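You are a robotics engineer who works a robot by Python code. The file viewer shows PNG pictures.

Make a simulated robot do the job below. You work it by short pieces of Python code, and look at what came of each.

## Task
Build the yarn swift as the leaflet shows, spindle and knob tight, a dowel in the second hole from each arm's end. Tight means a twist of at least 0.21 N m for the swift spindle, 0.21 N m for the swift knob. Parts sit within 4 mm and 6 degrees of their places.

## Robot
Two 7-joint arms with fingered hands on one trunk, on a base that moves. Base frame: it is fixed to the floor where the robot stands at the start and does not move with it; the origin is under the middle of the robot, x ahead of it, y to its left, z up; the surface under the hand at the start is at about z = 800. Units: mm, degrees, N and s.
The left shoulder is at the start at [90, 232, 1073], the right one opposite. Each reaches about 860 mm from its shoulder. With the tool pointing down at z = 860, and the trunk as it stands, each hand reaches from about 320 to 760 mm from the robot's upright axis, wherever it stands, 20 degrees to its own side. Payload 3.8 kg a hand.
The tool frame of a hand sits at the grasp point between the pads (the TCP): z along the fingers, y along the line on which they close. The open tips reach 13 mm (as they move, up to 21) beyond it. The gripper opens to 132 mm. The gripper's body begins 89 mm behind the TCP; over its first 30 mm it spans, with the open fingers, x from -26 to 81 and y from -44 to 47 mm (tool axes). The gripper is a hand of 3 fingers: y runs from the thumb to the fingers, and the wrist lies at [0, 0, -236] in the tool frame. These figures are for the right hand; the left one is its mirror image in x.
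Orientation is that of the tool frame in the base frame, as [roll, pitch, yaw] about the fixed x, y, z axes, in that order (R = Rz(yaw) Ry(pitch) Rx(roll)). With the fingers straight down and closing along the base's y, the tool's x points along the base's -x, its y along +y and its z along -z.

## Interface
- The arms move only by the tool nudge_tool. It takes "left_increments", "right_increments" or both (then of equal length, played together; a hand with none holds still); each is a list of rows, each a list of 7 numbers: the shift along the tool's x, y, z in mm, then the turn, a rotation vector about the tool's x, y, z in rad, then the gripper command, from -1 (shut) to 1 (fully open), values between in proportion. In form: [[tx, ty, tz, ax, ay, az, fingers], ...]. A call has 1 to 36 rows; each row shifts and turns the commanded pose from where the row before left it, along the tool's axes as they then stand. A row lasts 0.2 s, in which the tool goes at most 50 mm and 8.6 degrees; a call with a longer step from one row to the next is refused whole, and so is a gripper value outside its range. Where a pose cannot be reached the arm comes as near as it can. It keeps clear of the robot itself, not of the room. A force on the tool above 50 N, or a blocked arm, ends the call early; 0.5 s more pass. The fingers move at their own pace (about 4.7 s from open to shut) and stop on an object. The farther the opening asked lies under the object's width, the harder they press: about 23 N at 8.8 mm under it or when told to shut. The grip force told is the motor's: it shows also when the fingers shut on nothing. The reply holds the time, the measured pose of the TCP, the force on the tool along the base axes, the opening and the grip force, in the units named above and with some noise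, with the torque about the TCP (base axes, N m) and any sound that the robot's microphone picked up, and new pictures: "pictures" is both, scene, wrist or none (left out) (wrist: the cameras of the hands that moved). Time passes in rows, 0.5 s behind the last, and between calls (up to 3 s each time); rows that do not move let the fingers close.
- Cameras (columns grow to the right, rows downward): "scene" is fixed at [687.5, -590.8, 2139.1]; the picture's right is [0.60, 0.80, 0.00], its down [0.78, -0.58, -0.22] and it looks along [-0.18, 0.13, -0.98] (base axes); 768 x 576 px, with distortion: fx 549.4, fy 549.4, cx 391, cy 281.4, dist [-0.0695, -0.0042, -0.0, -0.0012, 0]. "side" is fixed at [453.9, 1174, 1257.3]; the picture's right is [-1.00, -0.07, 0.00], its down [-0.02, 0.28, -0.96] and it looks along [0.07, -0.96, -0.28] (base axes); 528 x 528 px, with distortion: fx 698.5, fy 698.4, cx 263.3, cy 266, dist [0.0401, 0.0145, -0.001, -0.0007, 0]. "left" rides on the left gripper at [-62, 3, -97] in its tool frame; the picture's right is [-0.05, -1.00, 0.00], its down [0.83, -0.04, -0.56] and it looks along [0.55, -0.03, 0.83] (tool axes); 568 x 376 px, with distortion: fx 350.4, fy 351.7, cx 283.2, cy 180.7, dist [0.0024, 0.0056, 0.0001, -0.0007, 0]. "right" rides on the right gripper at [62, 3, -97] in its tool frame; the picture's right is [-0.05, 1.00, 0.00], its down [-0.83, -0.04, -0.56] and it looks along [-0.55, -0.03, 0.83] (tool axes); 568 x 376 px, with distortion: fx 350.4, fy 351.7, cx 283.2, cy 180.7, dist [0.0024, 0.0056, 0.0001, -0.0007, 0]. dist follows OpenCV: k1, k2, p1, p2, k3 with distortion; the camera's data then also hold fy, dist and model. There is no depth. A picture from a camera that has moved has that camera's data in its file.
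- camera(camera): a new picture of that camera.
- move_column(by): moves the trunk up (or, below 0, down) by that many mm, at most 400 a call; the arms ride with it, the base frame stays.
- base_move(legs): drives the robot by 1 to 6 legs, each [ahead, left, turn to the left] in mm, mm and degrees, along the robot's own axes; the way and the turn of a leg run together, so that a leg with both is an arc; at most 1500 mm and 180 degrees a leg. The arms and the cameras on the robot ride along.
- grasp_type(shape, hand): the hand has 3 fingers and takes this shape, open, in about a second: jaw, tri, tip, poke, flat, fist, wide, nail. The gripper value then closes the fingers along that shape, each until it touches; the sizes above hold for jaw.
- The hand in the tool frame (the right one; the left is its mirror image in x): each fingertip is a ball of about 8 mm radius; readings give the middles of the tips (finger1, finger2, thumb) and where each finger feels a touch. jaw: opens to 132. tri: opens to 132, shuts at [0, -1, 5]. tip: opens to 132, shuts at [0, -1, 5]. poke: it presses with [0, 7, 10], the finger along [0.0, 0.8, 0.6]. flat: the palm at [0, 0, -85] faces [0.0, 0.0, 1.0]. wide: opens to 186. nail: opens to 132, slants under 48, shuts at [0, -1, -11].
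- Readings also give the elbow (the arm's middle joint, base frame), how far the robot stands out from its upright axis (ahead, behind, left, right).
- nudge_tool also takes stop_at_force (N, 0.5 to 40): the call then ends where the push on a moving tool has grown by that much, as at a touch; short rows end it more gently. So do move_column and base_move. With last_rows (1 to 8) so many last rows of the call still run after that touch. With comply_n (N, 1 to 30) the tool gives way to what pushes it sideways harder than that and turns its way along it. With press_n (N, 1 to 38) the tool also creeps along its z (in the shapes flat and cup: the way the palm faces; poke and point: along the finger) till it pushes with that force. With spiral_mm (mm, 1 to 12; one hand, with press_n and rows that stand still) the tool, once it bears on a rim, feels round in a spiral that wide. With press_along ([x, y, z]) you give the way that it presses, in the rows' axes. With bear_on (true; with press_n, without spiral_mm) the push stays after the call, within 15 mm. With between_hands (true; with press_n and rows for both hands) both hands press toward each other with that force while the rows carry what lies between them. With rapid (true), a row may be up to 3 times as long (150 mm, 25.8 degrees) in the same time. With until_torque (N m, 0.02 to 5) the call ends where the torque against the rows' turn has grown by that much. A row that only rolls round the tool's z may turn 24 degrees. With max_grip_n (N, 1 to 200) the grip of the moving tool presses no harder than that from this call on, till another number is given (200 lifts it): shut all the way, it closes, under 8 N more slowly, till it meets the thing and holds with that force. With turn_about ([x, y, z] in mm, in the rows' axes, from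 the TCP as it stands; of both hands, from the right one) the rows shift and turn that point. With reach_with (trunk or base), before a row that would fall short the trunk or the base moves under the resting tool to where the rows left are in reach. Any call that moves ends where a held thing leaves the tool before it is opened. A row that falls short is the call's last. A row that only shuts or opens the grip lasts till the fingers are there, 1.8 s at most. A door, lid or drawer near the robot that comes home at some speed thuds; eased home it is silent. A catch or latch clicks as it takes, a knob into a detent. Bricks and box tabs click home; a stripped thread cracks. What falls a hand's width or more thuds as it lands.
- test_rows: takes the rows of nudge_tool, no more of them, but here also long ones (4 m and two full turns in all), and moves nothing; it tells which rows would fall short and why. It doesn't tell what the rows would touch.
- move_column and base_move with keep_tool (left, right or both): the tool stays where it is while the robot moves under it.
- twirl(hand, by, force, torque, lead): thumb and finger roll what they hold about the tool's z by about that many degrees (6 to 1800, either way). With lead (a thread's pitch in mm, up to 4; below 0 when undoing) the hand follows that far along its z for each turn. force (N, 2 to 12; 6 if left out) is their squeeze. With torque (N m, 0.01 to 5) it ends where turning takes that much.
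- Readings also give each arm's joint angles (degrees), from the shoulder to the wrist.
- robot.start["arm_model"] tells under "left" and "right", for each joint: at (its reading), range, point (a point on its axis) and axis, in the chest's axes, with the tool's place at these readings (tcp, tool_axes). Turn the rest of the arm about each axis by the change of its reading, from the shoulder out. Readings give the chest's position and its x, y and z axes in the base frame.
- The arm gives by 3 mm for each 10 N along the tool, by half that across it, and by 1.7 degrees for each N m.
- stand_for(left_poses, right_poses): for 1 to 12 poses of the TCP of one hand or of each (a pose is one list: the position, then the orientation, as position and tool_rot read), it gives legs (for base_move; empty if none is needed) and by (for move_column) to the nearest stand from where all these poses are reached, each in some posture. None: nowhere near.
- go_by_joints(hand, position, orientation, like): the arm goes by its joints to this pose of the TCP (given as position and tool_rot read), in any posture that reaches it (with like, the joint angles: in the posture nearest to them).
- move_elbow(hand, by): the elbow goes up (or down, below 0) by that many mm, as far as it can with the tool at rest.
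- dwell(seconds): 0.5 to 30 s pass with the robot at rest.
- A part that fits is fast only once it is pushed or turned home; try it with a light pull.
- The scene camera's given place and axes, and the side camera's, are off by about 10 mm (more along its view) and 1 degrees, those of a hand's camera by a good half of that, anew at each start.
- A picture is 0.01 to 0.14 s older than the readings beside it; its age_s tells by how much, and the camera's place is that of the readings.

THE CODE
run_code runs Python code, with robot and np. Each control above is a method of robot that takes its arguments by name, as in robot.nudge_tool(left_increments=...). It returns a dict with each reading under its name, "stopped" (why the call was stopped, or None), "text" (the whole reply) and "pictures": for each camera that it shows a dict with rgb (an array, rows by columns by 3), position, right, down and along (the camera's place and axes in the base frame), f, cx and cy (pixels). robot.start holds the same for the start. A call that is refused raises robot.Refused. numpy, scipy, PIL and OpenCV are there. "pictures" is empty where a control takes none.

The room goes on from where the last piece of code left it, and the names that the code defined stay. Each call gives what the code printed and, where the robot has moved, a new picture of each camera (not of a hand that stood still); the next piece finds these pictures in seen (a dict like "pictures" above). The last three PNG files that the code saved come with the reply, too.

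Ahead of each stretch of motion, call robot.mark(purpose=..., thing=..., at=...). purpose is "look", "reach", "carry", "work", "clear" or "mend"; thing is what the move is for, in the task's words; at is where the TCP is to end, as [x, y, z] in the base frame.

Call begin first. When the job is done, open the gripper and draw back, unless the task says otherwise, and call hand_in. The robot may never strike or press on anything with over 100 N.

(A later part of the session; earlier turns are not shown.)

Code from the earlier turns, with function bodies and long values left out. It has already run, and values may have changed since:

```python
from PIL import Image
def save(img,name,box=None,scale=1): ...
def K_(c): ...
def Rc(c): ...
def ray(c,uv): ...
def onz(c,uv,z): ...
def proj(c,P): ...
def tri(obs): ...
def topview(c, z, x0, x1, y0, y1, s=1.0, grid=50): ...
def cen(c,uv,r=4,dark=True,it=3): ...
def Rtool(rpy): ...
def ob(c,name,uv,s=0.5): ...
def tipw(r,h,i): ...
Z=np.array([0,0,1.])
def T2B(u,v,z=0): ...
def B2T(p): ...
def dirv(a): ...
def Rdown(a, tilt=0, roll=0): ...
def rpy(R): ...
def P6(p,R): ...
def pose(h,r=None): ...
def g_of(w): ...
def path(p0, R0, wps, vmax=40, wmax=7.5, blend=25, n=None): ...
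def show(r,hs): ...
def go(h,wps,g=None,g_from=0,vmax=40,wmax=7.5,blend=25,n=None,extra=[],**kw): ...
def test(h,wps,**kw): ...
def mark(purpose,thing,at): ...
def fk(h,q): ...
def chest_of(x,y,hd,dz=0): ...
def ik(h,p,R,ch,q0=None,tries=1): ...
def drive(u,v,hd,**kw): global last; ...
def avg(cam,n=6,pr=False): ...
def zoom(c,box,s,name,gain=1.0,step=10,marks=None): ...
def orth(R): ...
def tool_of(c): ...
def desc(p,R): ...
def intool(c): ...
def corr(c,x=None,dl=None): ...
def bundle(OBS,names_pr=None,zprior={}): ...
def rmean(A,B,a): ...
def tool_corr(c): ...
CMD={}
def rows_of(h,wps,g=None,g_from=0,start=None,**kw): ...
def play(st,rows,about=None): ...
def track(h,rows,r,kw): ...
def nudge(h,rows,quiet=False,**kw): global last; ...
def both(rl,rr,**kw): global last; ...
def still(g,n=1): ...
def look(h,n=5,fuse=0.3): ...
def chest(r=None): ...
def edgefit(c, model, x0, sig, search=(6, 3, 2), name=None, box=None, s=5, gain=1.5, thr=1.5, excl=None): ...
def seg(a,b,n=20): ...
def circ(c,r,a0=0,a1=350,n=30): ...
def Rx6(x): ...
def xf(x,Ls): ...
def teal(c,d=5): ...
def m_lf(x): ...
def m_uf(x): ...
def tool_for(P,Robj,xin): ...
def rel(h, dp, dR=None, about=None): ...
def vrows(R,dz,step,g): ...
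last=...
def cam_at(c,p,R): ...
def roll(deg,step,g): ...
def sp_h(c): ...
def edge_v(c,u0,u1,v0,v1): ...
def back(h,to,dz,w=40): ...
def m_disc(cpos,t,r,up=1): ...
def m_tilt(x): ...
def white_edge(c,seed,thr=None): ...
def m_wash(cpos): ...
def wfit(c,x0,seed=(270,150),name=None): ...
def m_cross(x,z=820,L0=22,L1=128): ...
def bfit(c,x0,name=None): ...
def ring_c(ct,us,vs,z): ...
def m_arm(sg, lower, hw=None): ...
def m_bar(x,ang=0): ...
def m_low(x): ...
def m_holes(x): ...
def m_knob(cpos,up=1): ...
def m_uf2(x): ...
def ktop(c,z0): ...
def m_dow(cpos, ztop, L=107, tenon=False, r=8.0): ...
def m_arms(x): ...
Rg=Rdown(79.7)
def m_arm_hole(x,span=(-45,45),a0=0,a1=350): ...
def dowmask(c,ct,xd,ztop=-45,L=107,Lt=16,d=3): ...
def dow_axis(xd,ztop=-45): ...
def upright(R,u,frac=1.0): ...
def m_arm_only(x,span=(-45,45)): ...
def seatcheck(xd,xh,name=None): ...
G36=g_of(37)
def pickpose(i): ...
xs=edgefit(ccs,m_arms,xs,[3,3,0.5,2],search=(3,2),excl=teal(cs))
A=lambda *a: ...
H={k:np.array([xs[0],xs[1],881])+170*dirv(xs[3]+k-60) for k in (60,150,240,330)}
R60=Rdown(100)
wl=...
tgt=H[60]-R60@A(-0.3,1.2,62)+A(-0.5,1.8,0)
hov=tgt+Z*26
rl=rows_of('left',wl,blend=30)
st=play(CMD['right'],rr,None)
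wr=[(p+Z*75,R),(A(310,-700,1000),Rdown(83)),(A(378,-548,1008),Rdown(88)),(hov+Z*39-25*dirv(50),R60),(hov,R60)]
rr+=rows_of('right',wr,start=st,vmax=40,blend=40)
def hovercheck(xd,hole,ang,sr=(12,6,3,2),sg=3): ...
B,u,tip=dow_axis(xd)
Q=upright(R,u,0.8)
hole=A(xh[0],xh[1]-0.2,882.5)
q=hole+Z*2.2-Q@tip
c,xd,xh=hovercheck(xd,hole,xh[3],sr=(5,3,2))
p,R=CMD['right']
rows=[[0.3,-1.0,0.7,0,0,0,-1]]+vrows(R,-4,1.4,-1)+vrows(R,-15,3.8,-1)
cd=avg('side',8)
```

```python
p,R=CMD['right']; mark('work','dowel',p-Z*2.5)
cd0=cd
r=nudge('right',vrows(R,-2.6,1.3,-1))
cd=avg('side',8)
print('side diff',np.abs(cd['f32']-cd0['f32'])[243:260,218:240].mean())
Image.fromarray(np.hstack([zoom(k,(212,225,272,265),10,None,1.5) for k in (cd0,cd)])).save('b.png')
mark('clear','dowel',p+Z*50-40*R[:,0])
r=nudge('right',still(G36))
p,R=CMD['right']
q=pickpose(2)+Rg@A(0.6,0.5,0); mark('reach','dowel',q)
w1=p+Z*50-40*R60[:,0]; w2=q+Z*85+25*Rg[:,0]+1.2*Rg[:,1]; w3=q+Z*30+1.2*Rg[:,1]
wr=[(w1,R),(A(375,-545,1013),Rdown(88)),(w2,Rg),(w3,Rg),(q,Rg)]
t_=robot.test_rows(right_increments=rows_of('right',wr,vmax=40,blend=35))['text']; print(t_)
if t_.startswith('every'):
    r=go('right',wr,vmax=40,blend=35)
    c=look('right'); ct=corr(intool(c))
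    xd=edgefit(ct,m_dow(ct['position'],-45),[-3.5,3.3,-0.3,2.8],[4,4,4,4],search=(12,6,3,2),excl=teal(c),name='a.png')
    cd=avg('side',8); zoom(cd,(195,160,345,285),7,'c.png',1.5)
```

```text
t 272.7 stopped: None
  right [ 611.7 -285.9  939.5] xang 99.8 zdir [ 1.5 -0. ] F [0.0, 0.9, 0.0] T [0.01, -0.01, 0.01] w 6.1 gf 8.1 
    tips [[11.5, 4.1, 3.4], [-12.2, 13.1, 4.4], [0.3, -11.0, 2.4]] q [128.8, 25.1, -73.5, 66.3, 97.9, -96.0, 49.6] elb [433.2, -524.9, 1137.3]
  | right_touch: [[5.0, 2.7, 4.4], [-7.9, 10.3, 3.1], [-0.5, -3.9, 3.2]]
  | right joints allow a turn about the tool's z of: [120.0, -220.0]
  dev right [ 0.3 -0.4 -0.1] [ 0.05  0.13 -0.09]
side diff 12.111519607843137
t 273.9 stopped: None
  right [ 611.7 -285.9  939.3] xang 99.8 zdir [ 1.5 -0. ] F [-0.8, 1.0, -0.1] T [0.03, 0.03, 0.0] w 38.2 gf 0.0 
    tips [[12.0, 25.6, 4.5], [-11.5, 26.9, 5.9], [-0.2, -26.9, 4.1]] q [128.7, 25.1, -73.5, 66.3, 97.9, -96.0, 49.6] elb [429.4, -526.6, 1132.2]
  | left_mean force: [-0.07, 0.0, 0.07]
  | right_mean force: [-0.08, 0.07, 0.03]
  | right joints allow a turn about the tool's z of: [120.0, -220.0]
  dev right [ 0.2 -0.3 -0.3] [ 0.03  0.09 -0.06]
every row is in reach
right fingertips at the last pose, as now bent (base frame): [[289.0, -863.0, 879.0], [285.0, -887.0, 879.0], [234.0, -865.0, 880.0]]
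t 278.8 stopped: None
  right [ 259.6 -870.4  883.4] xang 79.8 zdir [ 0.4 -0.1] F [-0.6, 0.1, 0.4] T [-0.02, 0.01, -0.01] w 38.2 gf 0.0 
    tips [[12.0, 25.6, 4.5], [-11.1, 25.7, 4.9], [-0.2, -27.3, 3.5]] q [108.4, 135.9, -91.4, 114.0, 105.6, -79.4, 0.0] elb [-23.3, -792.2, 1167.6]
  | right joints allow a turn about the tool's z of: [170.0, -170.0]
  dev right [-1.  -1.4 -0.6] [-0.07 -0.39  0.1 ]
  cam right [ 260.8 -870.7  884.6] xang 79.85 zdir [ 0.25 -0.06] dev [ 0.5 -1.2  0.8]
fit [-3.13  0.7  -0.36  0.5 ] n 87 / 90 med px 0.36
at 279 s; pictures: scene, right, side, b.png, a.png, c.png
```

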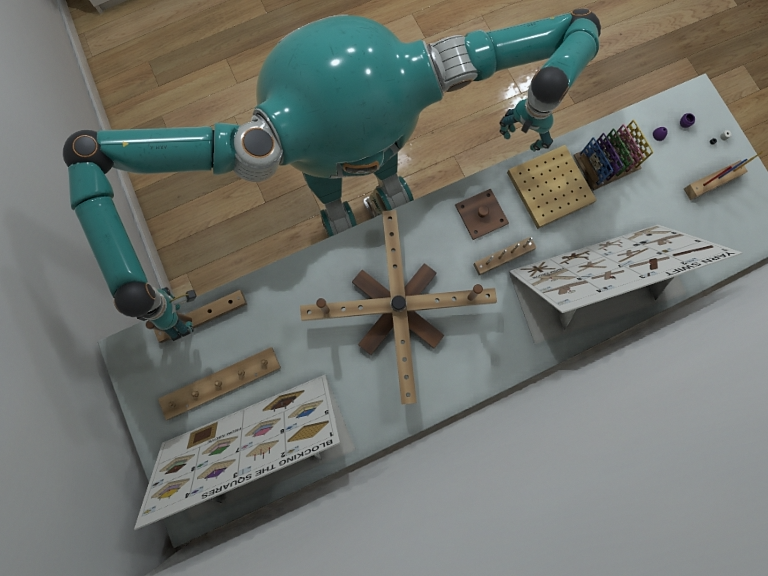

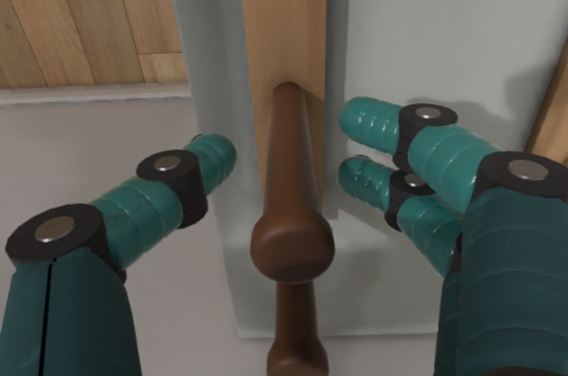

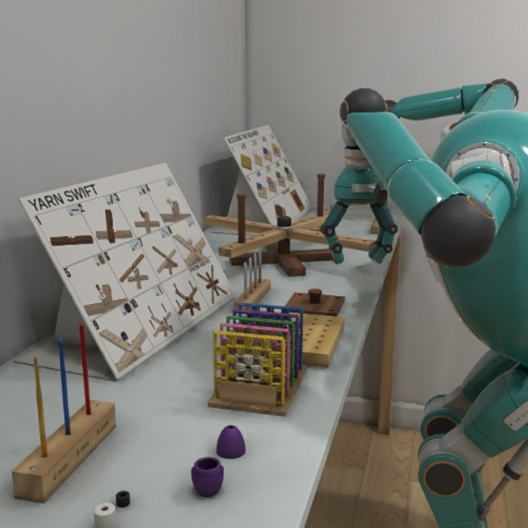

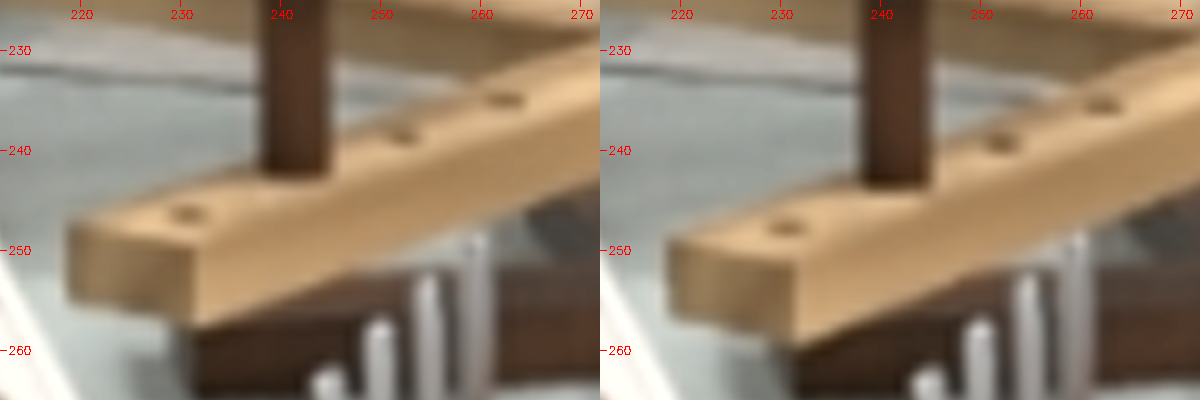

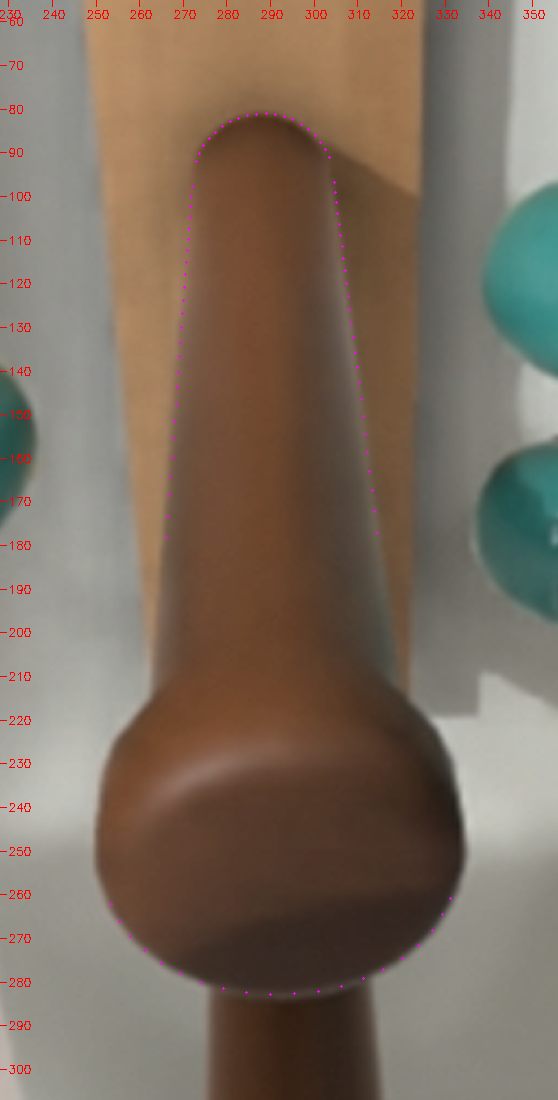

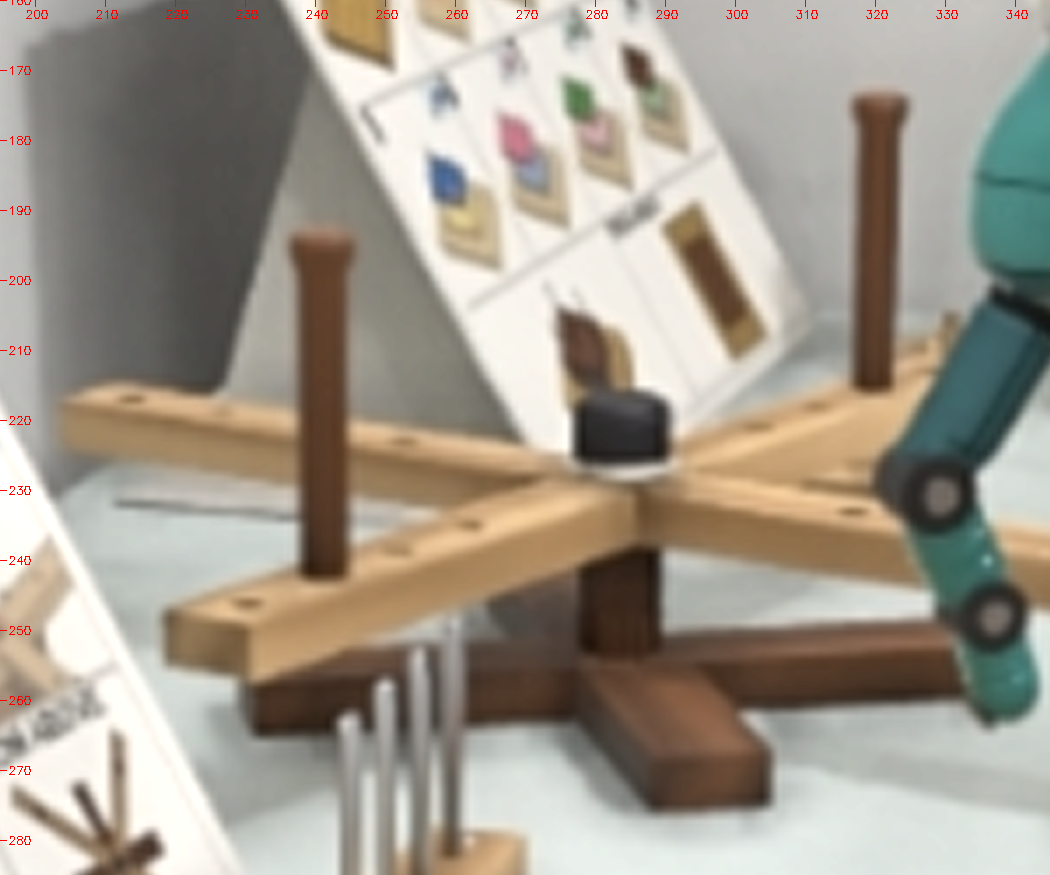

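```python
cs=avg('scene',6); ccs=corr(cs); xs=edgefit(ccs,m_arms,xs,[3,3,0.5,2],search=(3,2),excl=teal(cs))
H={k:np.array([xs[0],xs[1],881])+170*dirv(xs[3]+k-60) for k in (60,150,240,330)}
p,R=CMD['right']; R330=Rdown(80)
tgt=H[330]-R330@A(0.3,1.1,62)+A(0,1.8,0); hov=tgt+Z*26
wr=[(p+Z*75,R),(T2B(490,-710,995),Rg),(T2B(600,-560,1003),Rg),(hov+Z*32-25*dirv(36),R330),(hov,R330)]
t_=robot.test_rows(right_increments=rows_of('right',wr+[(tgt,R330)],vmax=40,blend=40))['text']; print(t_)
assert t_.startswith('every')
r=nudge('right',[[-0.8,-2.1,0,0,0,0,-1]]+still(-1,7)); print(r.get('right_touch'))
assert r.get('right_touch') and r['right_grip_force']>5
p,R=CMD['right']; mark('carry','dowel',tgt); wr[0]=(p+Z*75,R)
rr=vrows(R,5,5,-1)+vrows(R,18,9,-1); st=play(CMD['right'],rr,None)
rr+=rows_of('right',wr,start=st,vmax=40,blend=40)
r=nudge('right',rr)
c,xd,xh=hovercheck([-5.5,4.8,0.5,1.0],H[330],330.4)
```

```text
fit [ 531.59 -436.72  880.82   60.19] n 182 / 192 med px 0.21
every row is in reach
right fingertips at the last pose, as now bent (base frame): [[706.0, -512.0, 937.0], [702.0, -536.0, 937.0], [652.0, -515.0, 939.0]]
t 280.9 stopped: None
  right [ 257.8 -872.   885. ] xang 79.8 zdir [ 0.4 -0.2] F [1.1, 0.3, -0.2] T [-0.03, -0.02, -0.02] w 9.4 gf 12.1 
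    tips [[11.5, 10.5, 4.8], [-12.1, 10.3, 5.0], [-1.2, -13.2, 3.3]] q [108.3, 136.2, -91.3, 114.1, 105.7, -79.6, -0.1] elb [-24.5, -791.7, 1167.1]
  | left_mean force: [0.06, 0.0, -0.25]
  | right_mean force: [-0.02, -0.05, -0.05]
  | right_touch: [[5.6, 6.5, 3.6], [-7.2, 6.4, 5.0], [-0.5, -6.2, 3.0]]
  | right joints allow a turn about the tool's z of: [170.0, -170.0]
  dev right [-0.4 -1.8  1. ] [-0.14 -0.22  0.03]
[[5.6, 6.5, 3.6], [-7.2, 6.4, 5.0], [-0.5, -6.2, 3.0]]
t 285.6 stopped: None
  right [ 678.3 -519.7  966.6] xang 79.9 zdir [-0.1  0.1] F [-0.2, 1.3, -0.4] T [0.01, 0.01, -0.02] w 8.9 gf 11.7 
    tips [[12.2, 8.9, 3.7], [-12.1, 10.3, 5.0], [0.1, -11.9, 3.6]] q [124.5, 43.3, -71.5, 52.8, 95.0, -102.4, 37.6] elb [407.7, -626.7, 1136.3]
  | right_touch: [[6.6, 5.2, 3.5], [-7.1, 6.2, 4.9], [0.2, -5.0, 2.6]]
  | right joints allow a turn about the tool's z of: [130.0, -210.0]
  dev right [ 0.3 -0.2 -2.4] [ 0.12  0.08 -0.1 ]
  cam right [ 679.6 -519.9  968.8] xang 79.93 zdir [-0.11  0.05] dev [ 1.5 -0.3  0.5]
fit [-2.23  2.61  0.94  0.25] n 60 / 90 med px 0.44
fit [ 677.18 -518.34  884.06  330.3 ] n 98 / 148 med px 0.38
tip [ 678.58 -518.71  891.43] hole [ 677.18 -518.34  884.06  330.3 ] lean [-1.14  0.19]
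at 286 s; pictures: scene, right, side, a.png, b.png
```

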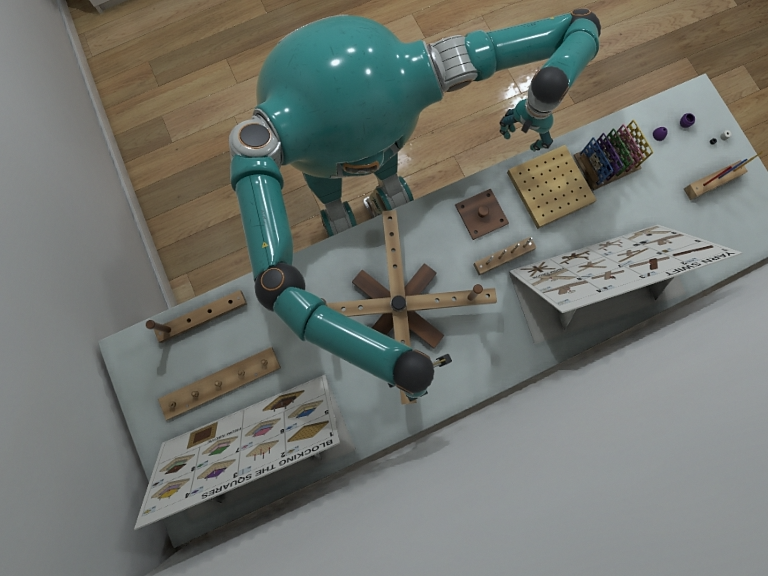

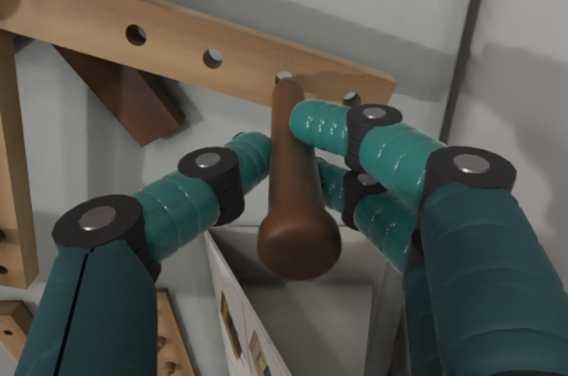

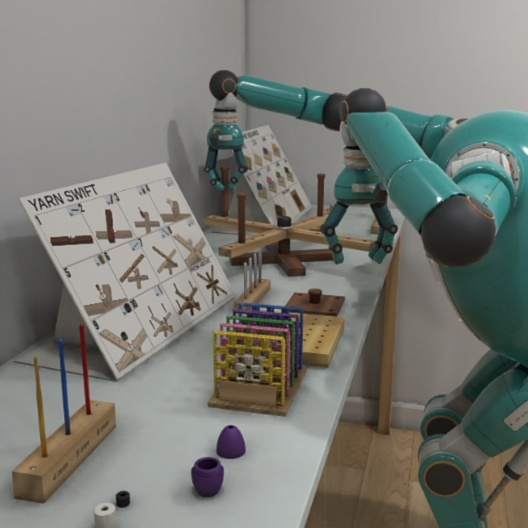

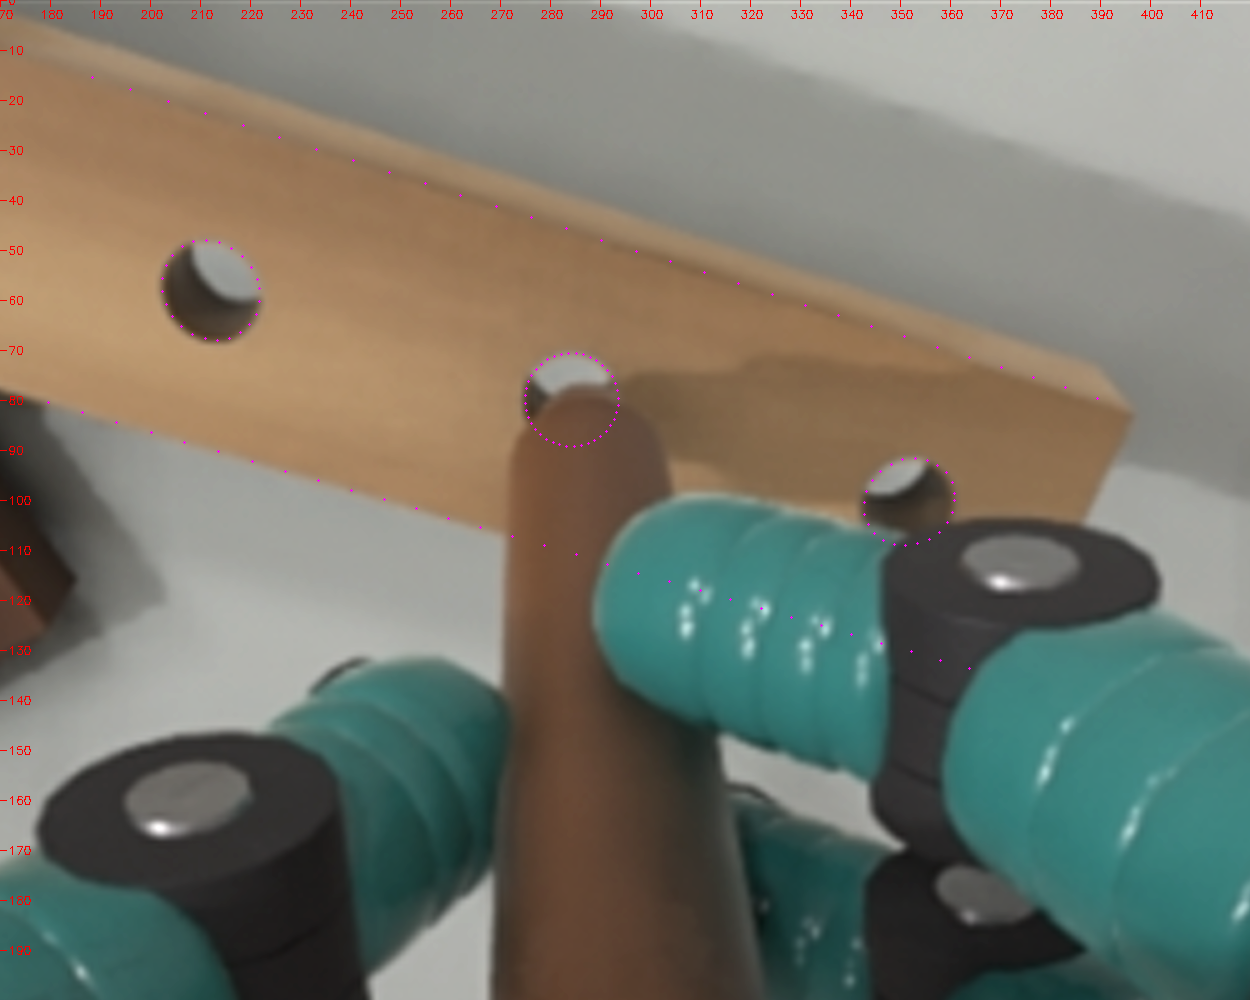

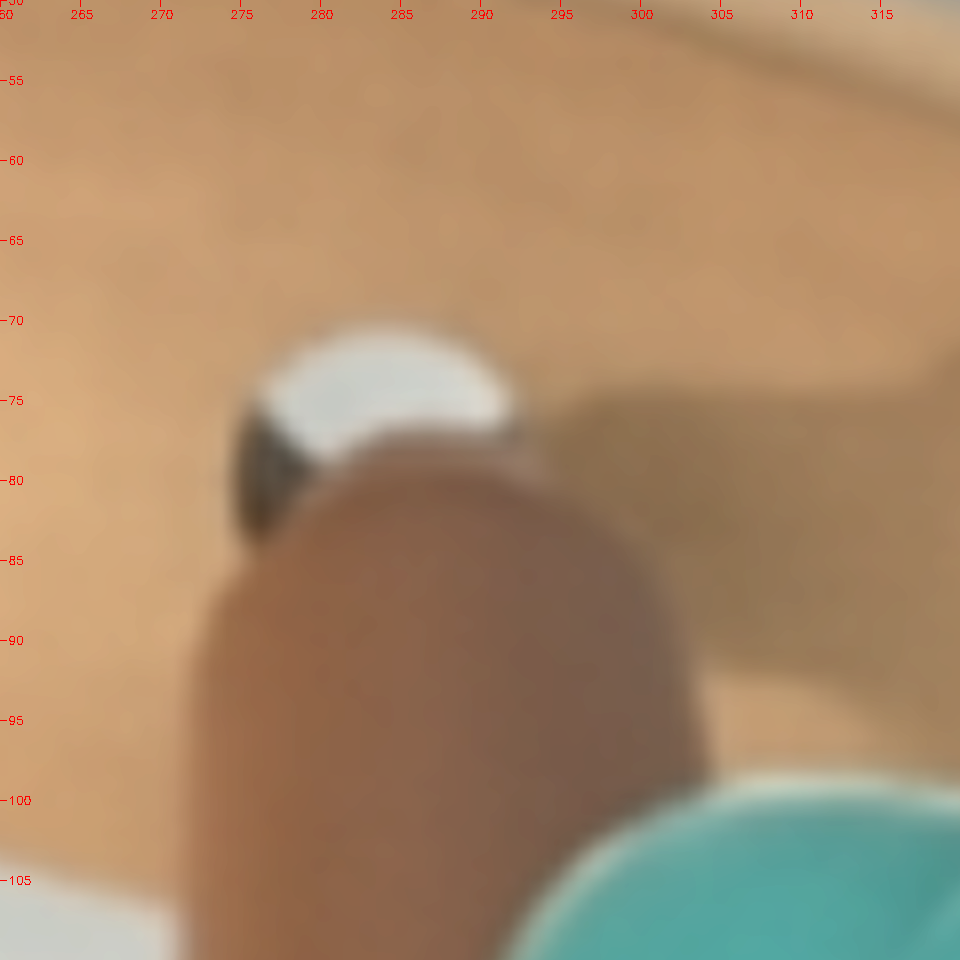

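```python
p,R=CMD['right']; xd0=xd.copy()
r=nudge('right',[[0.1,-0.9,3.2,0,0,0,-1],[0.05,-0.6,2.6,0,0,0,-1]])
c,xd,xh=hovercheck(xd0,xh,330.3,sr=(4,2))
```

```text
t 286.4 stopped: None
  right [ 677.8 -519.9  960.5] xang 79.9 zdir [-0.1  0.1] F [0.1, -0.3, 0.1] T [-0.01, -0.02, -0.02] w 8.9 gf 12.5 
    tips [[12.2, 8.9, 3.7], [-12.1, 10.3, 5.0], [0.1, -11.9, 3.6]] q [123.8, 43.7, -71.4, 54.2, 94.9, -101.9, 38.4] elb [409.1, -631.7, 1133.8]
  | right_touch: [[5.6, 5.8, 3.4], [-7.5, 6.7, 4.8], [0.2, -5.7, 3.1]]
  | right joints allow a turn about the tool's z of: [130.0, -210.0]
  dev right [ 0.7 -0.6 -2.1] [ 0.08  0.03 -0.06]
  cam right [ 678.5 -519.5  962.2] xang 80.01 zdir [0.03 0.11] dev [ 1.2 -0.1  0.2]
fit [-2.19  2.61  1.13  0.32] n 59 / 90 med px 0.38
fit [ 678.41 -518.02  885.77  330.19] n 81 / 148 med px 0.67
tip [ 677.85 -518.25  885.05] hole [ 678.41 -518.02  885.77  330.19] lean [-1.08  0.3 ]
at 286 s; pictures: scene, right, side, a.png, b.png
```

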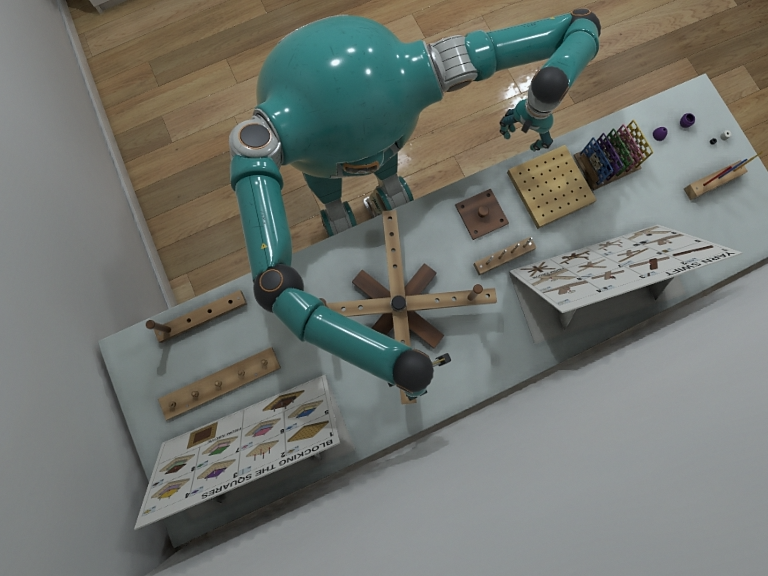

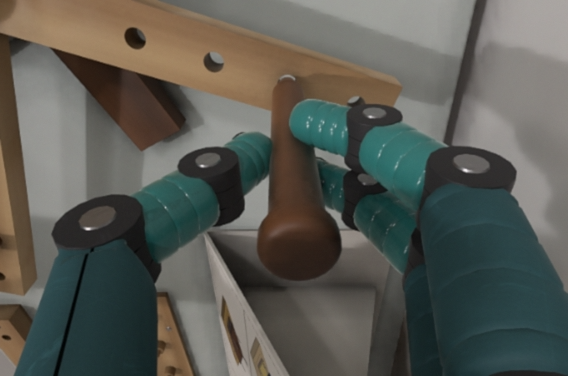

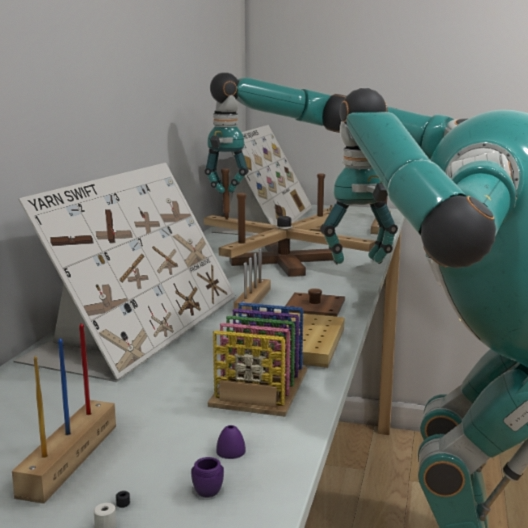

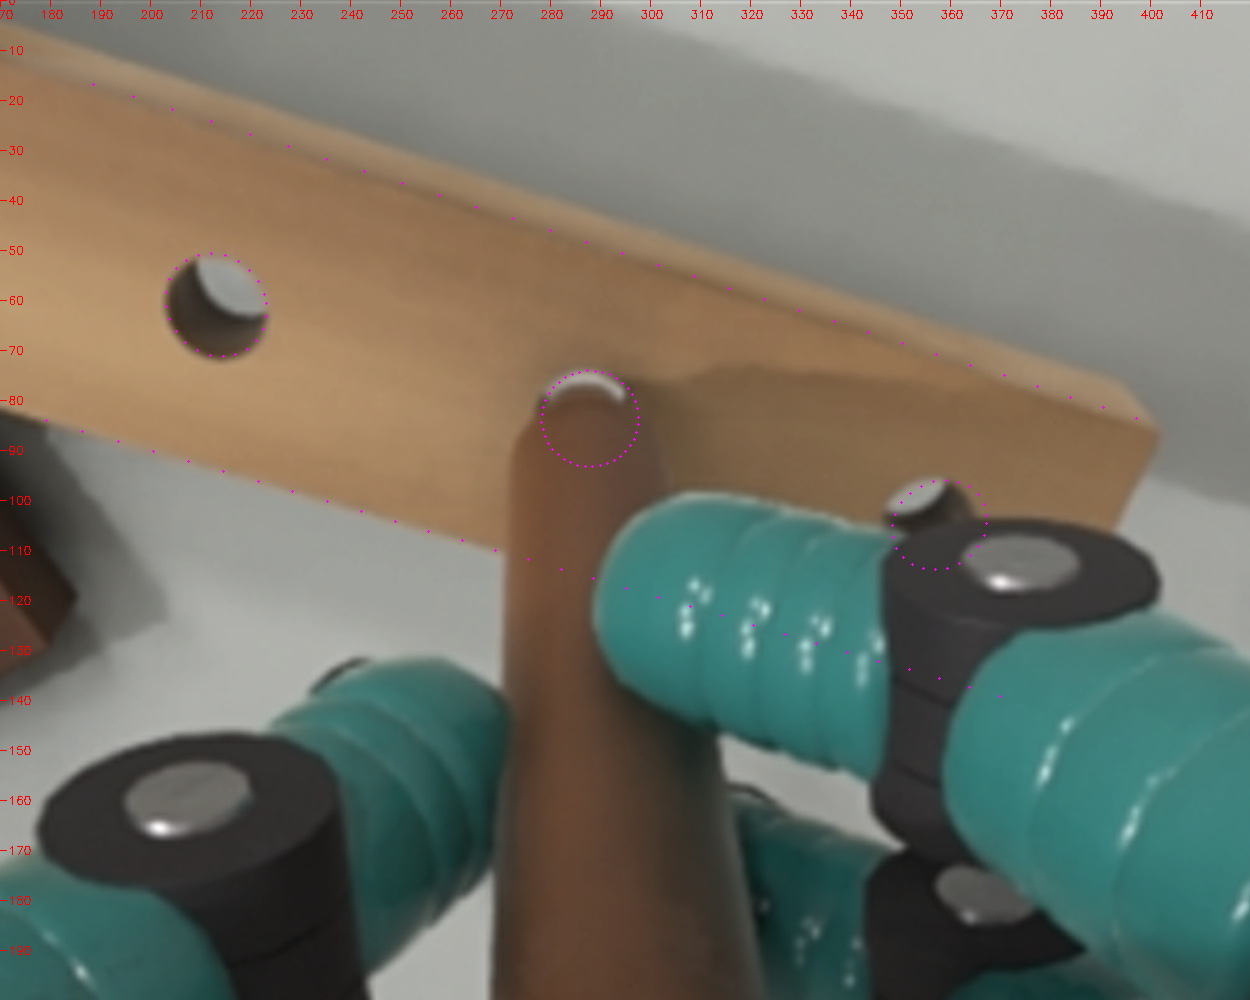

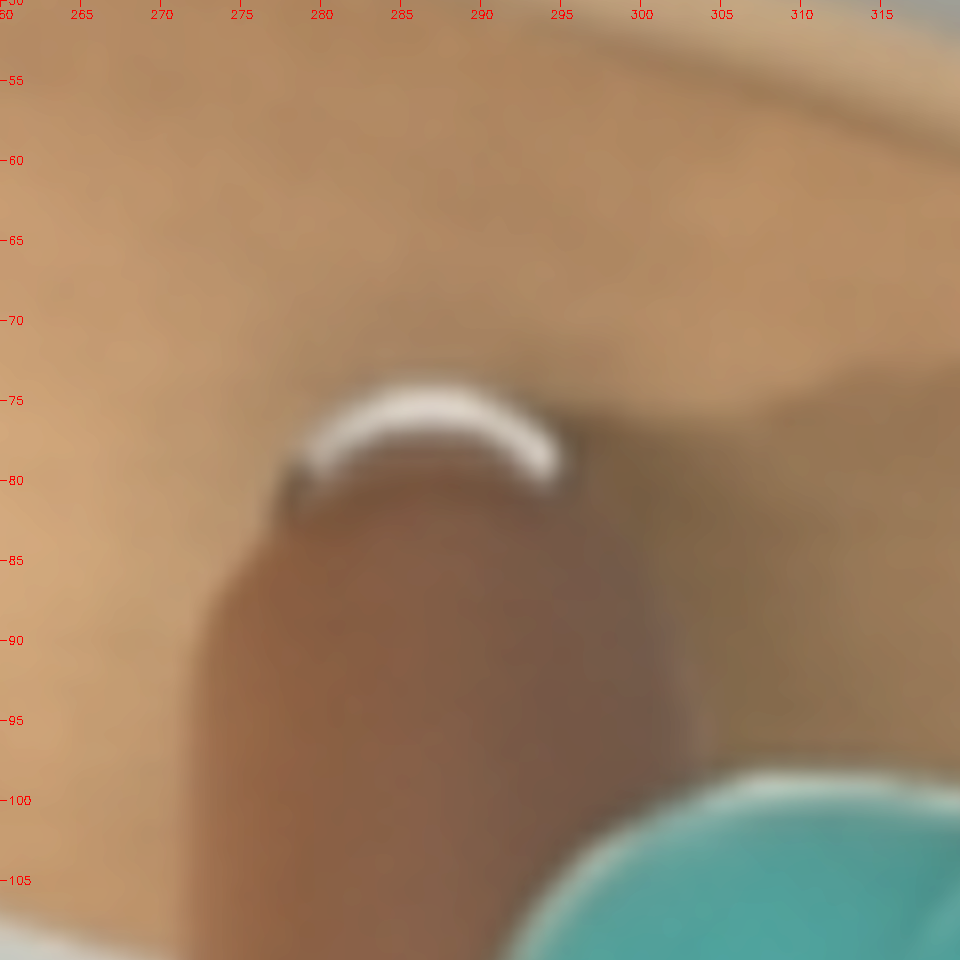

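```python
p,R=CMD['right']; cd0=avg('side',8)
r=nudge('right',vrows(R,-4.5,1.5,-1)+vrows(R,-16,4,-1),stop_at_force=3.5)
cd=avg('side',8)
Image.fromarray(np.hstack([zoom(k,(195,160,260,235),9,None,1.5) for k in (cd0,cd)])).save('b.png')
c=look('right'); ct=corr(intool(c))
xd2=edgefit(ct,m_dow(ct['position'],-45),xd0,[4,4,4,4],search=(6,3,2),excl=teal(c)); zoom(c,(170,0,420,200),5,'a.png',1.3)
```

```text
t 288.2 stopped: None
  right [ 677.  -519.   941.4] xang 79.9 zdir [0.  0.1] F [1.4, 0.5, 0.6] T [0.0, 0.0, 0.02] w 8.3 gf 12.7 
    tips [[11.7, 9.1, 5.1], [-12.1, 10.3, 5.0], [0.1, -11.9, 3.6]] q [121.6, 44.0, -71.3, 56.2, 94.1, -100.1, 39.4] elb [406.1, -637.3, 1124.2]
  | right_touch: [[5.8, 7.1, 5.4], [-6.5, 6.4, 4.9], [0.3, -5.9, 2.5]]
  | right joints allow a turn about the tool's z of: [130.0, -210.0]
  dev right [-0.7  0.5 -0.1] [ 0.02 -0.05 -0.06]
  cam right [ 678.4 -517.7  941.7] xang 79.96 zdir [ 0.01 -0.02] dev [1.  1.6 0.2]
fit [-1.26  2.85 -0.38  0.18] n 60 / 90 med px 0.12
at 288 s; pictures: scene, right, side, b.png, a.png
```

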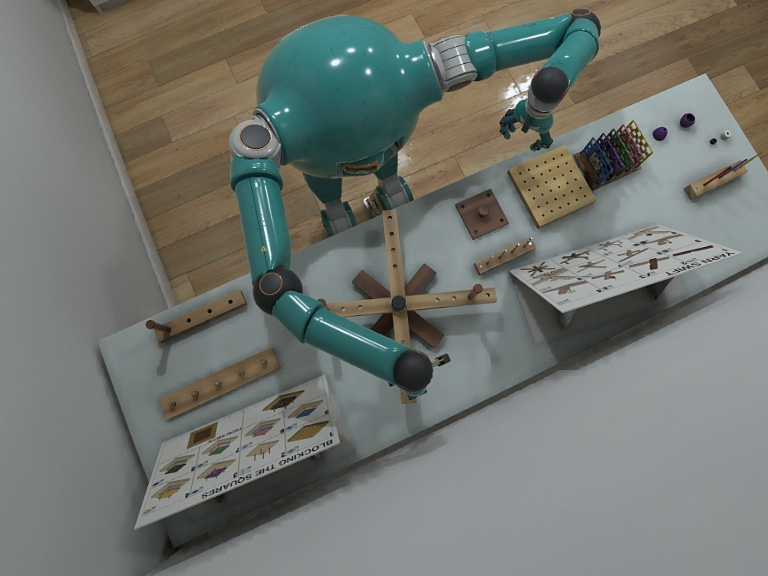

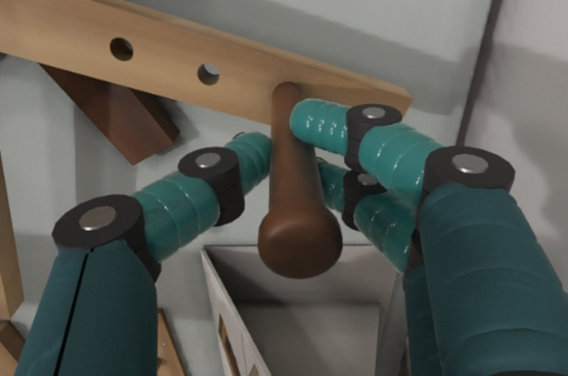

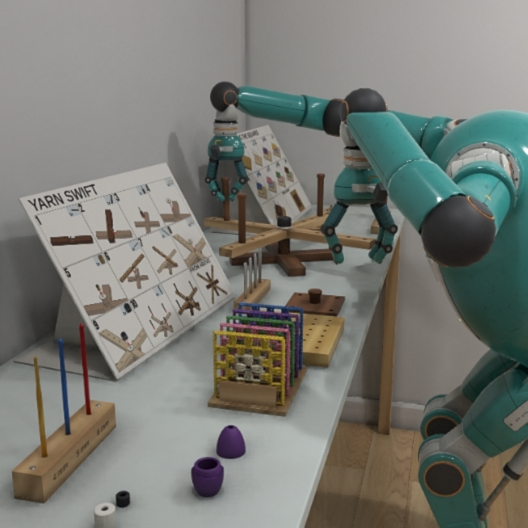

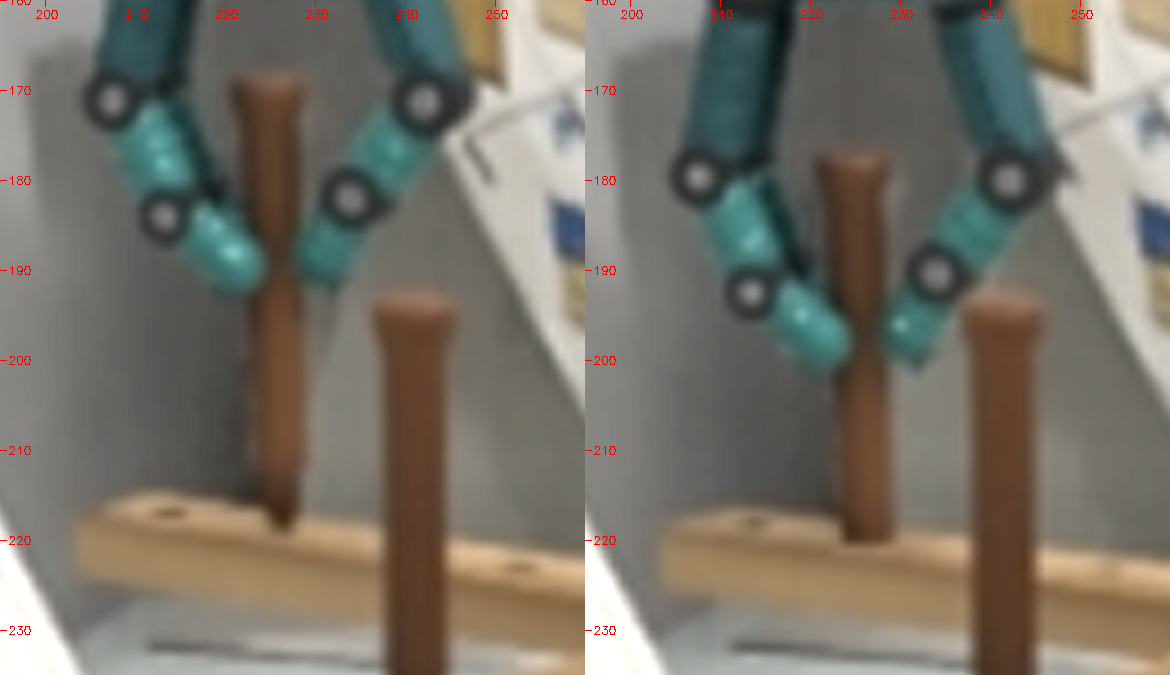

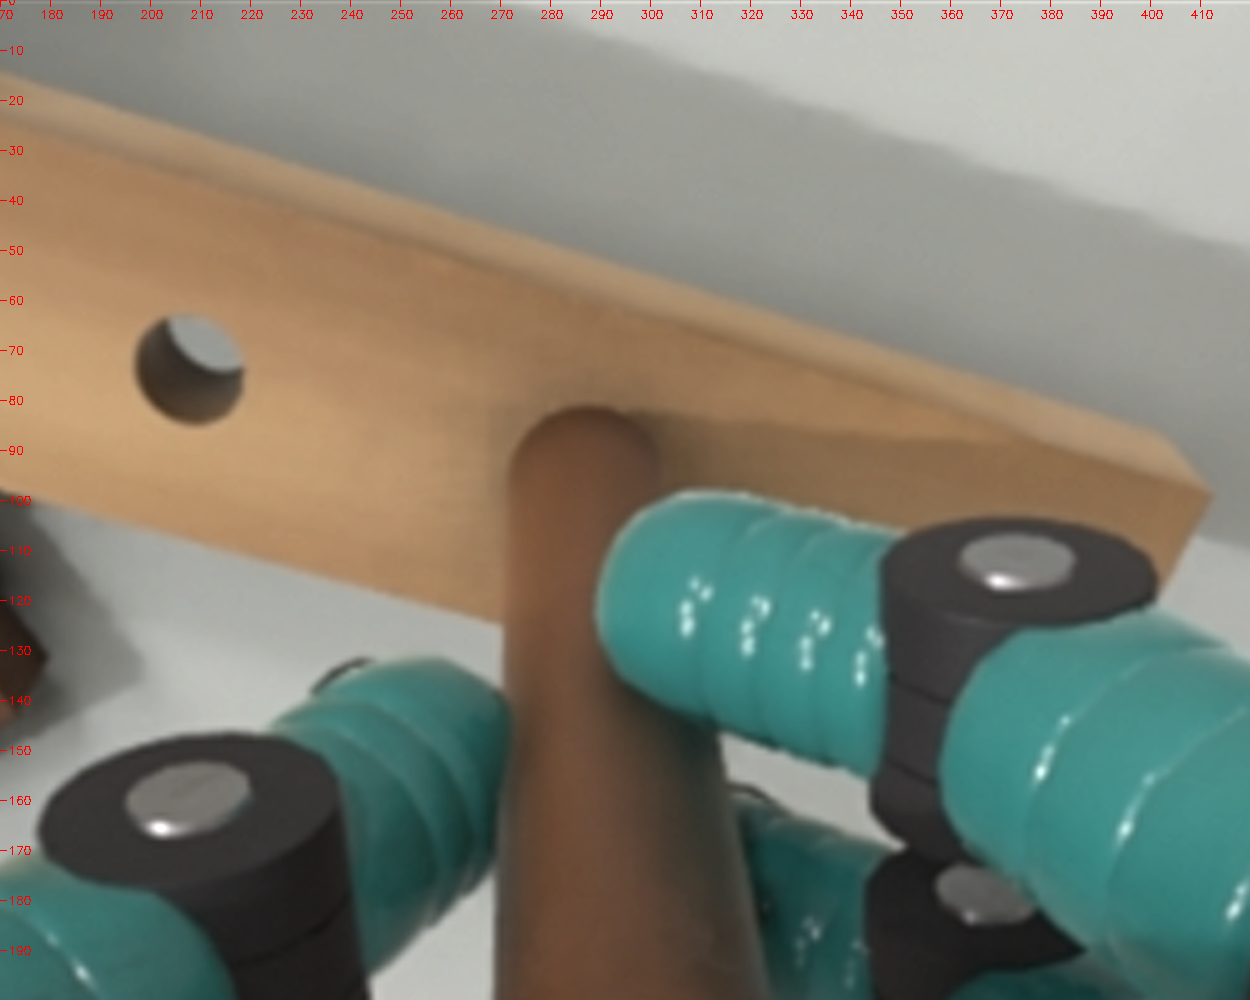

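```python
p,R=CMD['right']; mark('clear','dowel',p+Z*50-40*R[:,0])
r=nudge('right',still(G36))
p,R=CMD['right']
q=pickpose(3)+Rg@A(-0.3,-1.0,0); mark('reach','dowel',q)
w1=p+Z*52-42*R[:,0]; w2=q+Z*85+25*Rg[:,0]+1.2*Rg[:,1]; w3=q+Z*30+1.2*Rg[:,1]
wr=[(w1,R),(T2B(605,-555,1014),Rg),(w2,Rg),(w3,Rg),(q,Rg)]
t_=robot.test_rows(right_increments=rows_of('right',wr,vmax=40,blend=25))['text']; print(t_)
if t_.startswith('every'):
    r=go('right',wr,vmax=40,blend=25)
    c=look('right'); ct=corr(intool(c))
    xd=edgefit(ct,m_dow(ct['position'],-45),[-3.5,3.3,-0.3,2.8],[4,4,4,4],search=(12,6,3,2),excl=teal(c),name='a.png')
    cd=avg('side',8); zoom(cd,(195,160,345,285),7,'c.png',1.5)
    cs=avg('scene',6); ccs=corr(cs); xs=edgefit(ccs,m_arms,xs,[3,3,0.5,2],search=(3,2),excl=teal(cs))
    H={k:np.array([xs[0],xs[1],881])+170*dirv(xs[3]+k-60) for k in (60,150,240,330)}
    p,R=CMD['right']; ch=chest()
    for a in (90,110,130):
        R150=Rdown(a); tgt=H[150]-R150@A(0.3,1.1,62)+A(0,1.8,0); hov=tgt+Z*26
        wr=[(p+Z*75,R),(A(305,-760,995),Rdown(80+(a-80)*.25)),(A(360,-570,1000),Rdown(80+(a-80)*.6)),(hov+Z*28-25*dirv(85),R150),(hov,R150)]
        print(a,robot.test_rows(right_increments=rows_of('right',wr+[(tgt,R150)],vmax=40,blend=40))['text'])
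        q0=last['right_joint angles']
        for w,Q in wr+[(tgt,R150)]:
            e,q0,el=ik('right',w,Q,ch,q0); print('  R',round(e,1),np.round(q0),np.round(el))
```

```text
t 289.4 stopped: None
  right [ 676.9 -518.9  941.7] xang 79.9 zdir [0.  0.1] F [0.8, -0.2, 0.1] T [0.01, -0.04, -0.03] w 35.8 gf 0.0 
    tips [[11.8, 25.8, 5.1], [-12.6, 26.2, 4.6], [-0.1, -27.7, 3.4]] q [121.7, 44.0, -71.3, 56.2, 94.2, -100.1, 39.4] elb [411.3, -634.9, 1124.9]
  | left_mean force: [0.18, 0.0, 0.0]
  | right_mean force: [0.12, 0.3, -0.03]
  | right joints allow a turn about the tool's z of: [130.0, -210.0]
  dev right [-0.9 -0.1  0.1] [ 0.05 -0.03 -0.05]
every row is in reach
right fingertips at the last pose, as now bent (base frame): [[277.0, -917.0, 880.0], [273.0, -941.0, 881.0], [223.0, -919.0, 882.0]]
t 294.2 stopped: None
  right [ 249.4 -924.5  885.2] xang 79.9 zdir [-0.1  0.1] F [-0.1, -0.8, 0.8] T [0.03, -0.01, -0.06] w 36.5 gf 0.0 
    tips [[11.8, 25.8, 5.1], [-12.6, 26.2, 4.6], [-0.1, -27.7, 3.4]] q [106.2, 134.0, -92.7, 102.2, 107.7, -79.5, -10.6] elb [-13.1, -796.1, 1167.9]
  | right joints allow a turn about the tool's z of: [180.0, -160.0]
  dev right [ 0.4 -0.9  1.2] [0.12 0.08 0.2 ]
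  cam right [ 250.1 -923.7  885.1] xang 79.92 zdir [-0.07  0.02] dev [1.  0.2 0.7]
fit [-0.18  1.4   0.05  1.66] n 83 / 90 med px 0.15
fit [ 531.56 -436.6   880.81   60.24] n 183 / 192 med px 0.2
90 every row is in reach
right fingertips at the last pose, as now bent (base frame): [[409.0, -339.0, 937.0], [409.0, -363.0, 938.0], [356.0, -351.0, 939.0]]
  R 0.0 [109. 135. -82.  99. 109. -93. -10.] [ -18. -793. 1170.]
  R 0.0 [ 115.  127.  -68.  122.  116. -100.   22.] [  17. -808. 1167.]
  R 0.0 [ 122.   95.  -59.  133.  122. -100.   65.] [ 196. -811. 1170.]
  R 0.0 [131.  54. -63. 125. 118. -96.  93.] [ 371. -671. 1188.]
  R 0.0 [131.  49. -66. 124. 114. -93.  96.] [ 388. -649. 1179.]
  R 0.0 [127.  48. -68. 126. 110. -92.  97.] [ 394. -649. 1160.]
110 every row is in reach
right fingertips at the last pose, as now bent (base frame): [[404.0, -331.0, 937.0], [412.0, -354.0, 937.0], [358.0, -361.0, 938.0]]
  R 0.0 [109. 135. -82.  99. 109. -93. -10.] [ -18. -793. 1170.]
  R 0.0 [ 114.  127.  -68.  122.  116. -100.   17.] [  17. -808. 1167.]
  R 0.0 [ 122.   95.  -60.  133.  122. -100.   53.] [ 196. -811. 1171.]
  R 0.0 [132.  54. -64. 125. 118. -95.  73.] [ 369. -672. 1192.]
  R 0.0 [134.  50. -70. 125. 115. -90.  75.] [ 381. -650. 1193.]
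  R 0.0 [131.  50. -72. 126. 111. -88.  76.] [ 386. -650. 1180.]
130 every row is in reach
right fingertips at the last pose, as now bent (base frame): [[396.0, -326.0, 937.0], [411.0, -344.0, 937.0], [363.0, -369.0, 938.0]]
  R 0.0 [109. 135. -82.  99. 109. -93. -10.] [ -18. -793. 1170.]
  R 0.0 [ 114.  127.  -68.  122.  116. -100.   12.] [  17. -808. 1167.]
  R 0.0 [ 122.   95.  -60.  133.  122. -100.   41.] [ 196. -811. 1171.]
  R 0.0 [133.  55. -65. 125. 118. -95.  53.] [ 368. -672. 1194.]
  R 0.0 [134.  50. -70. 125. 115. -90.  55.] [ 381. -650. 1193.]
  R 0.0 [130.  49. -71. 126. 111. -89.  56.] [ 389. -650. 1174.]
at 294 s; pictures: scene, right, side, a.png, c.png
```

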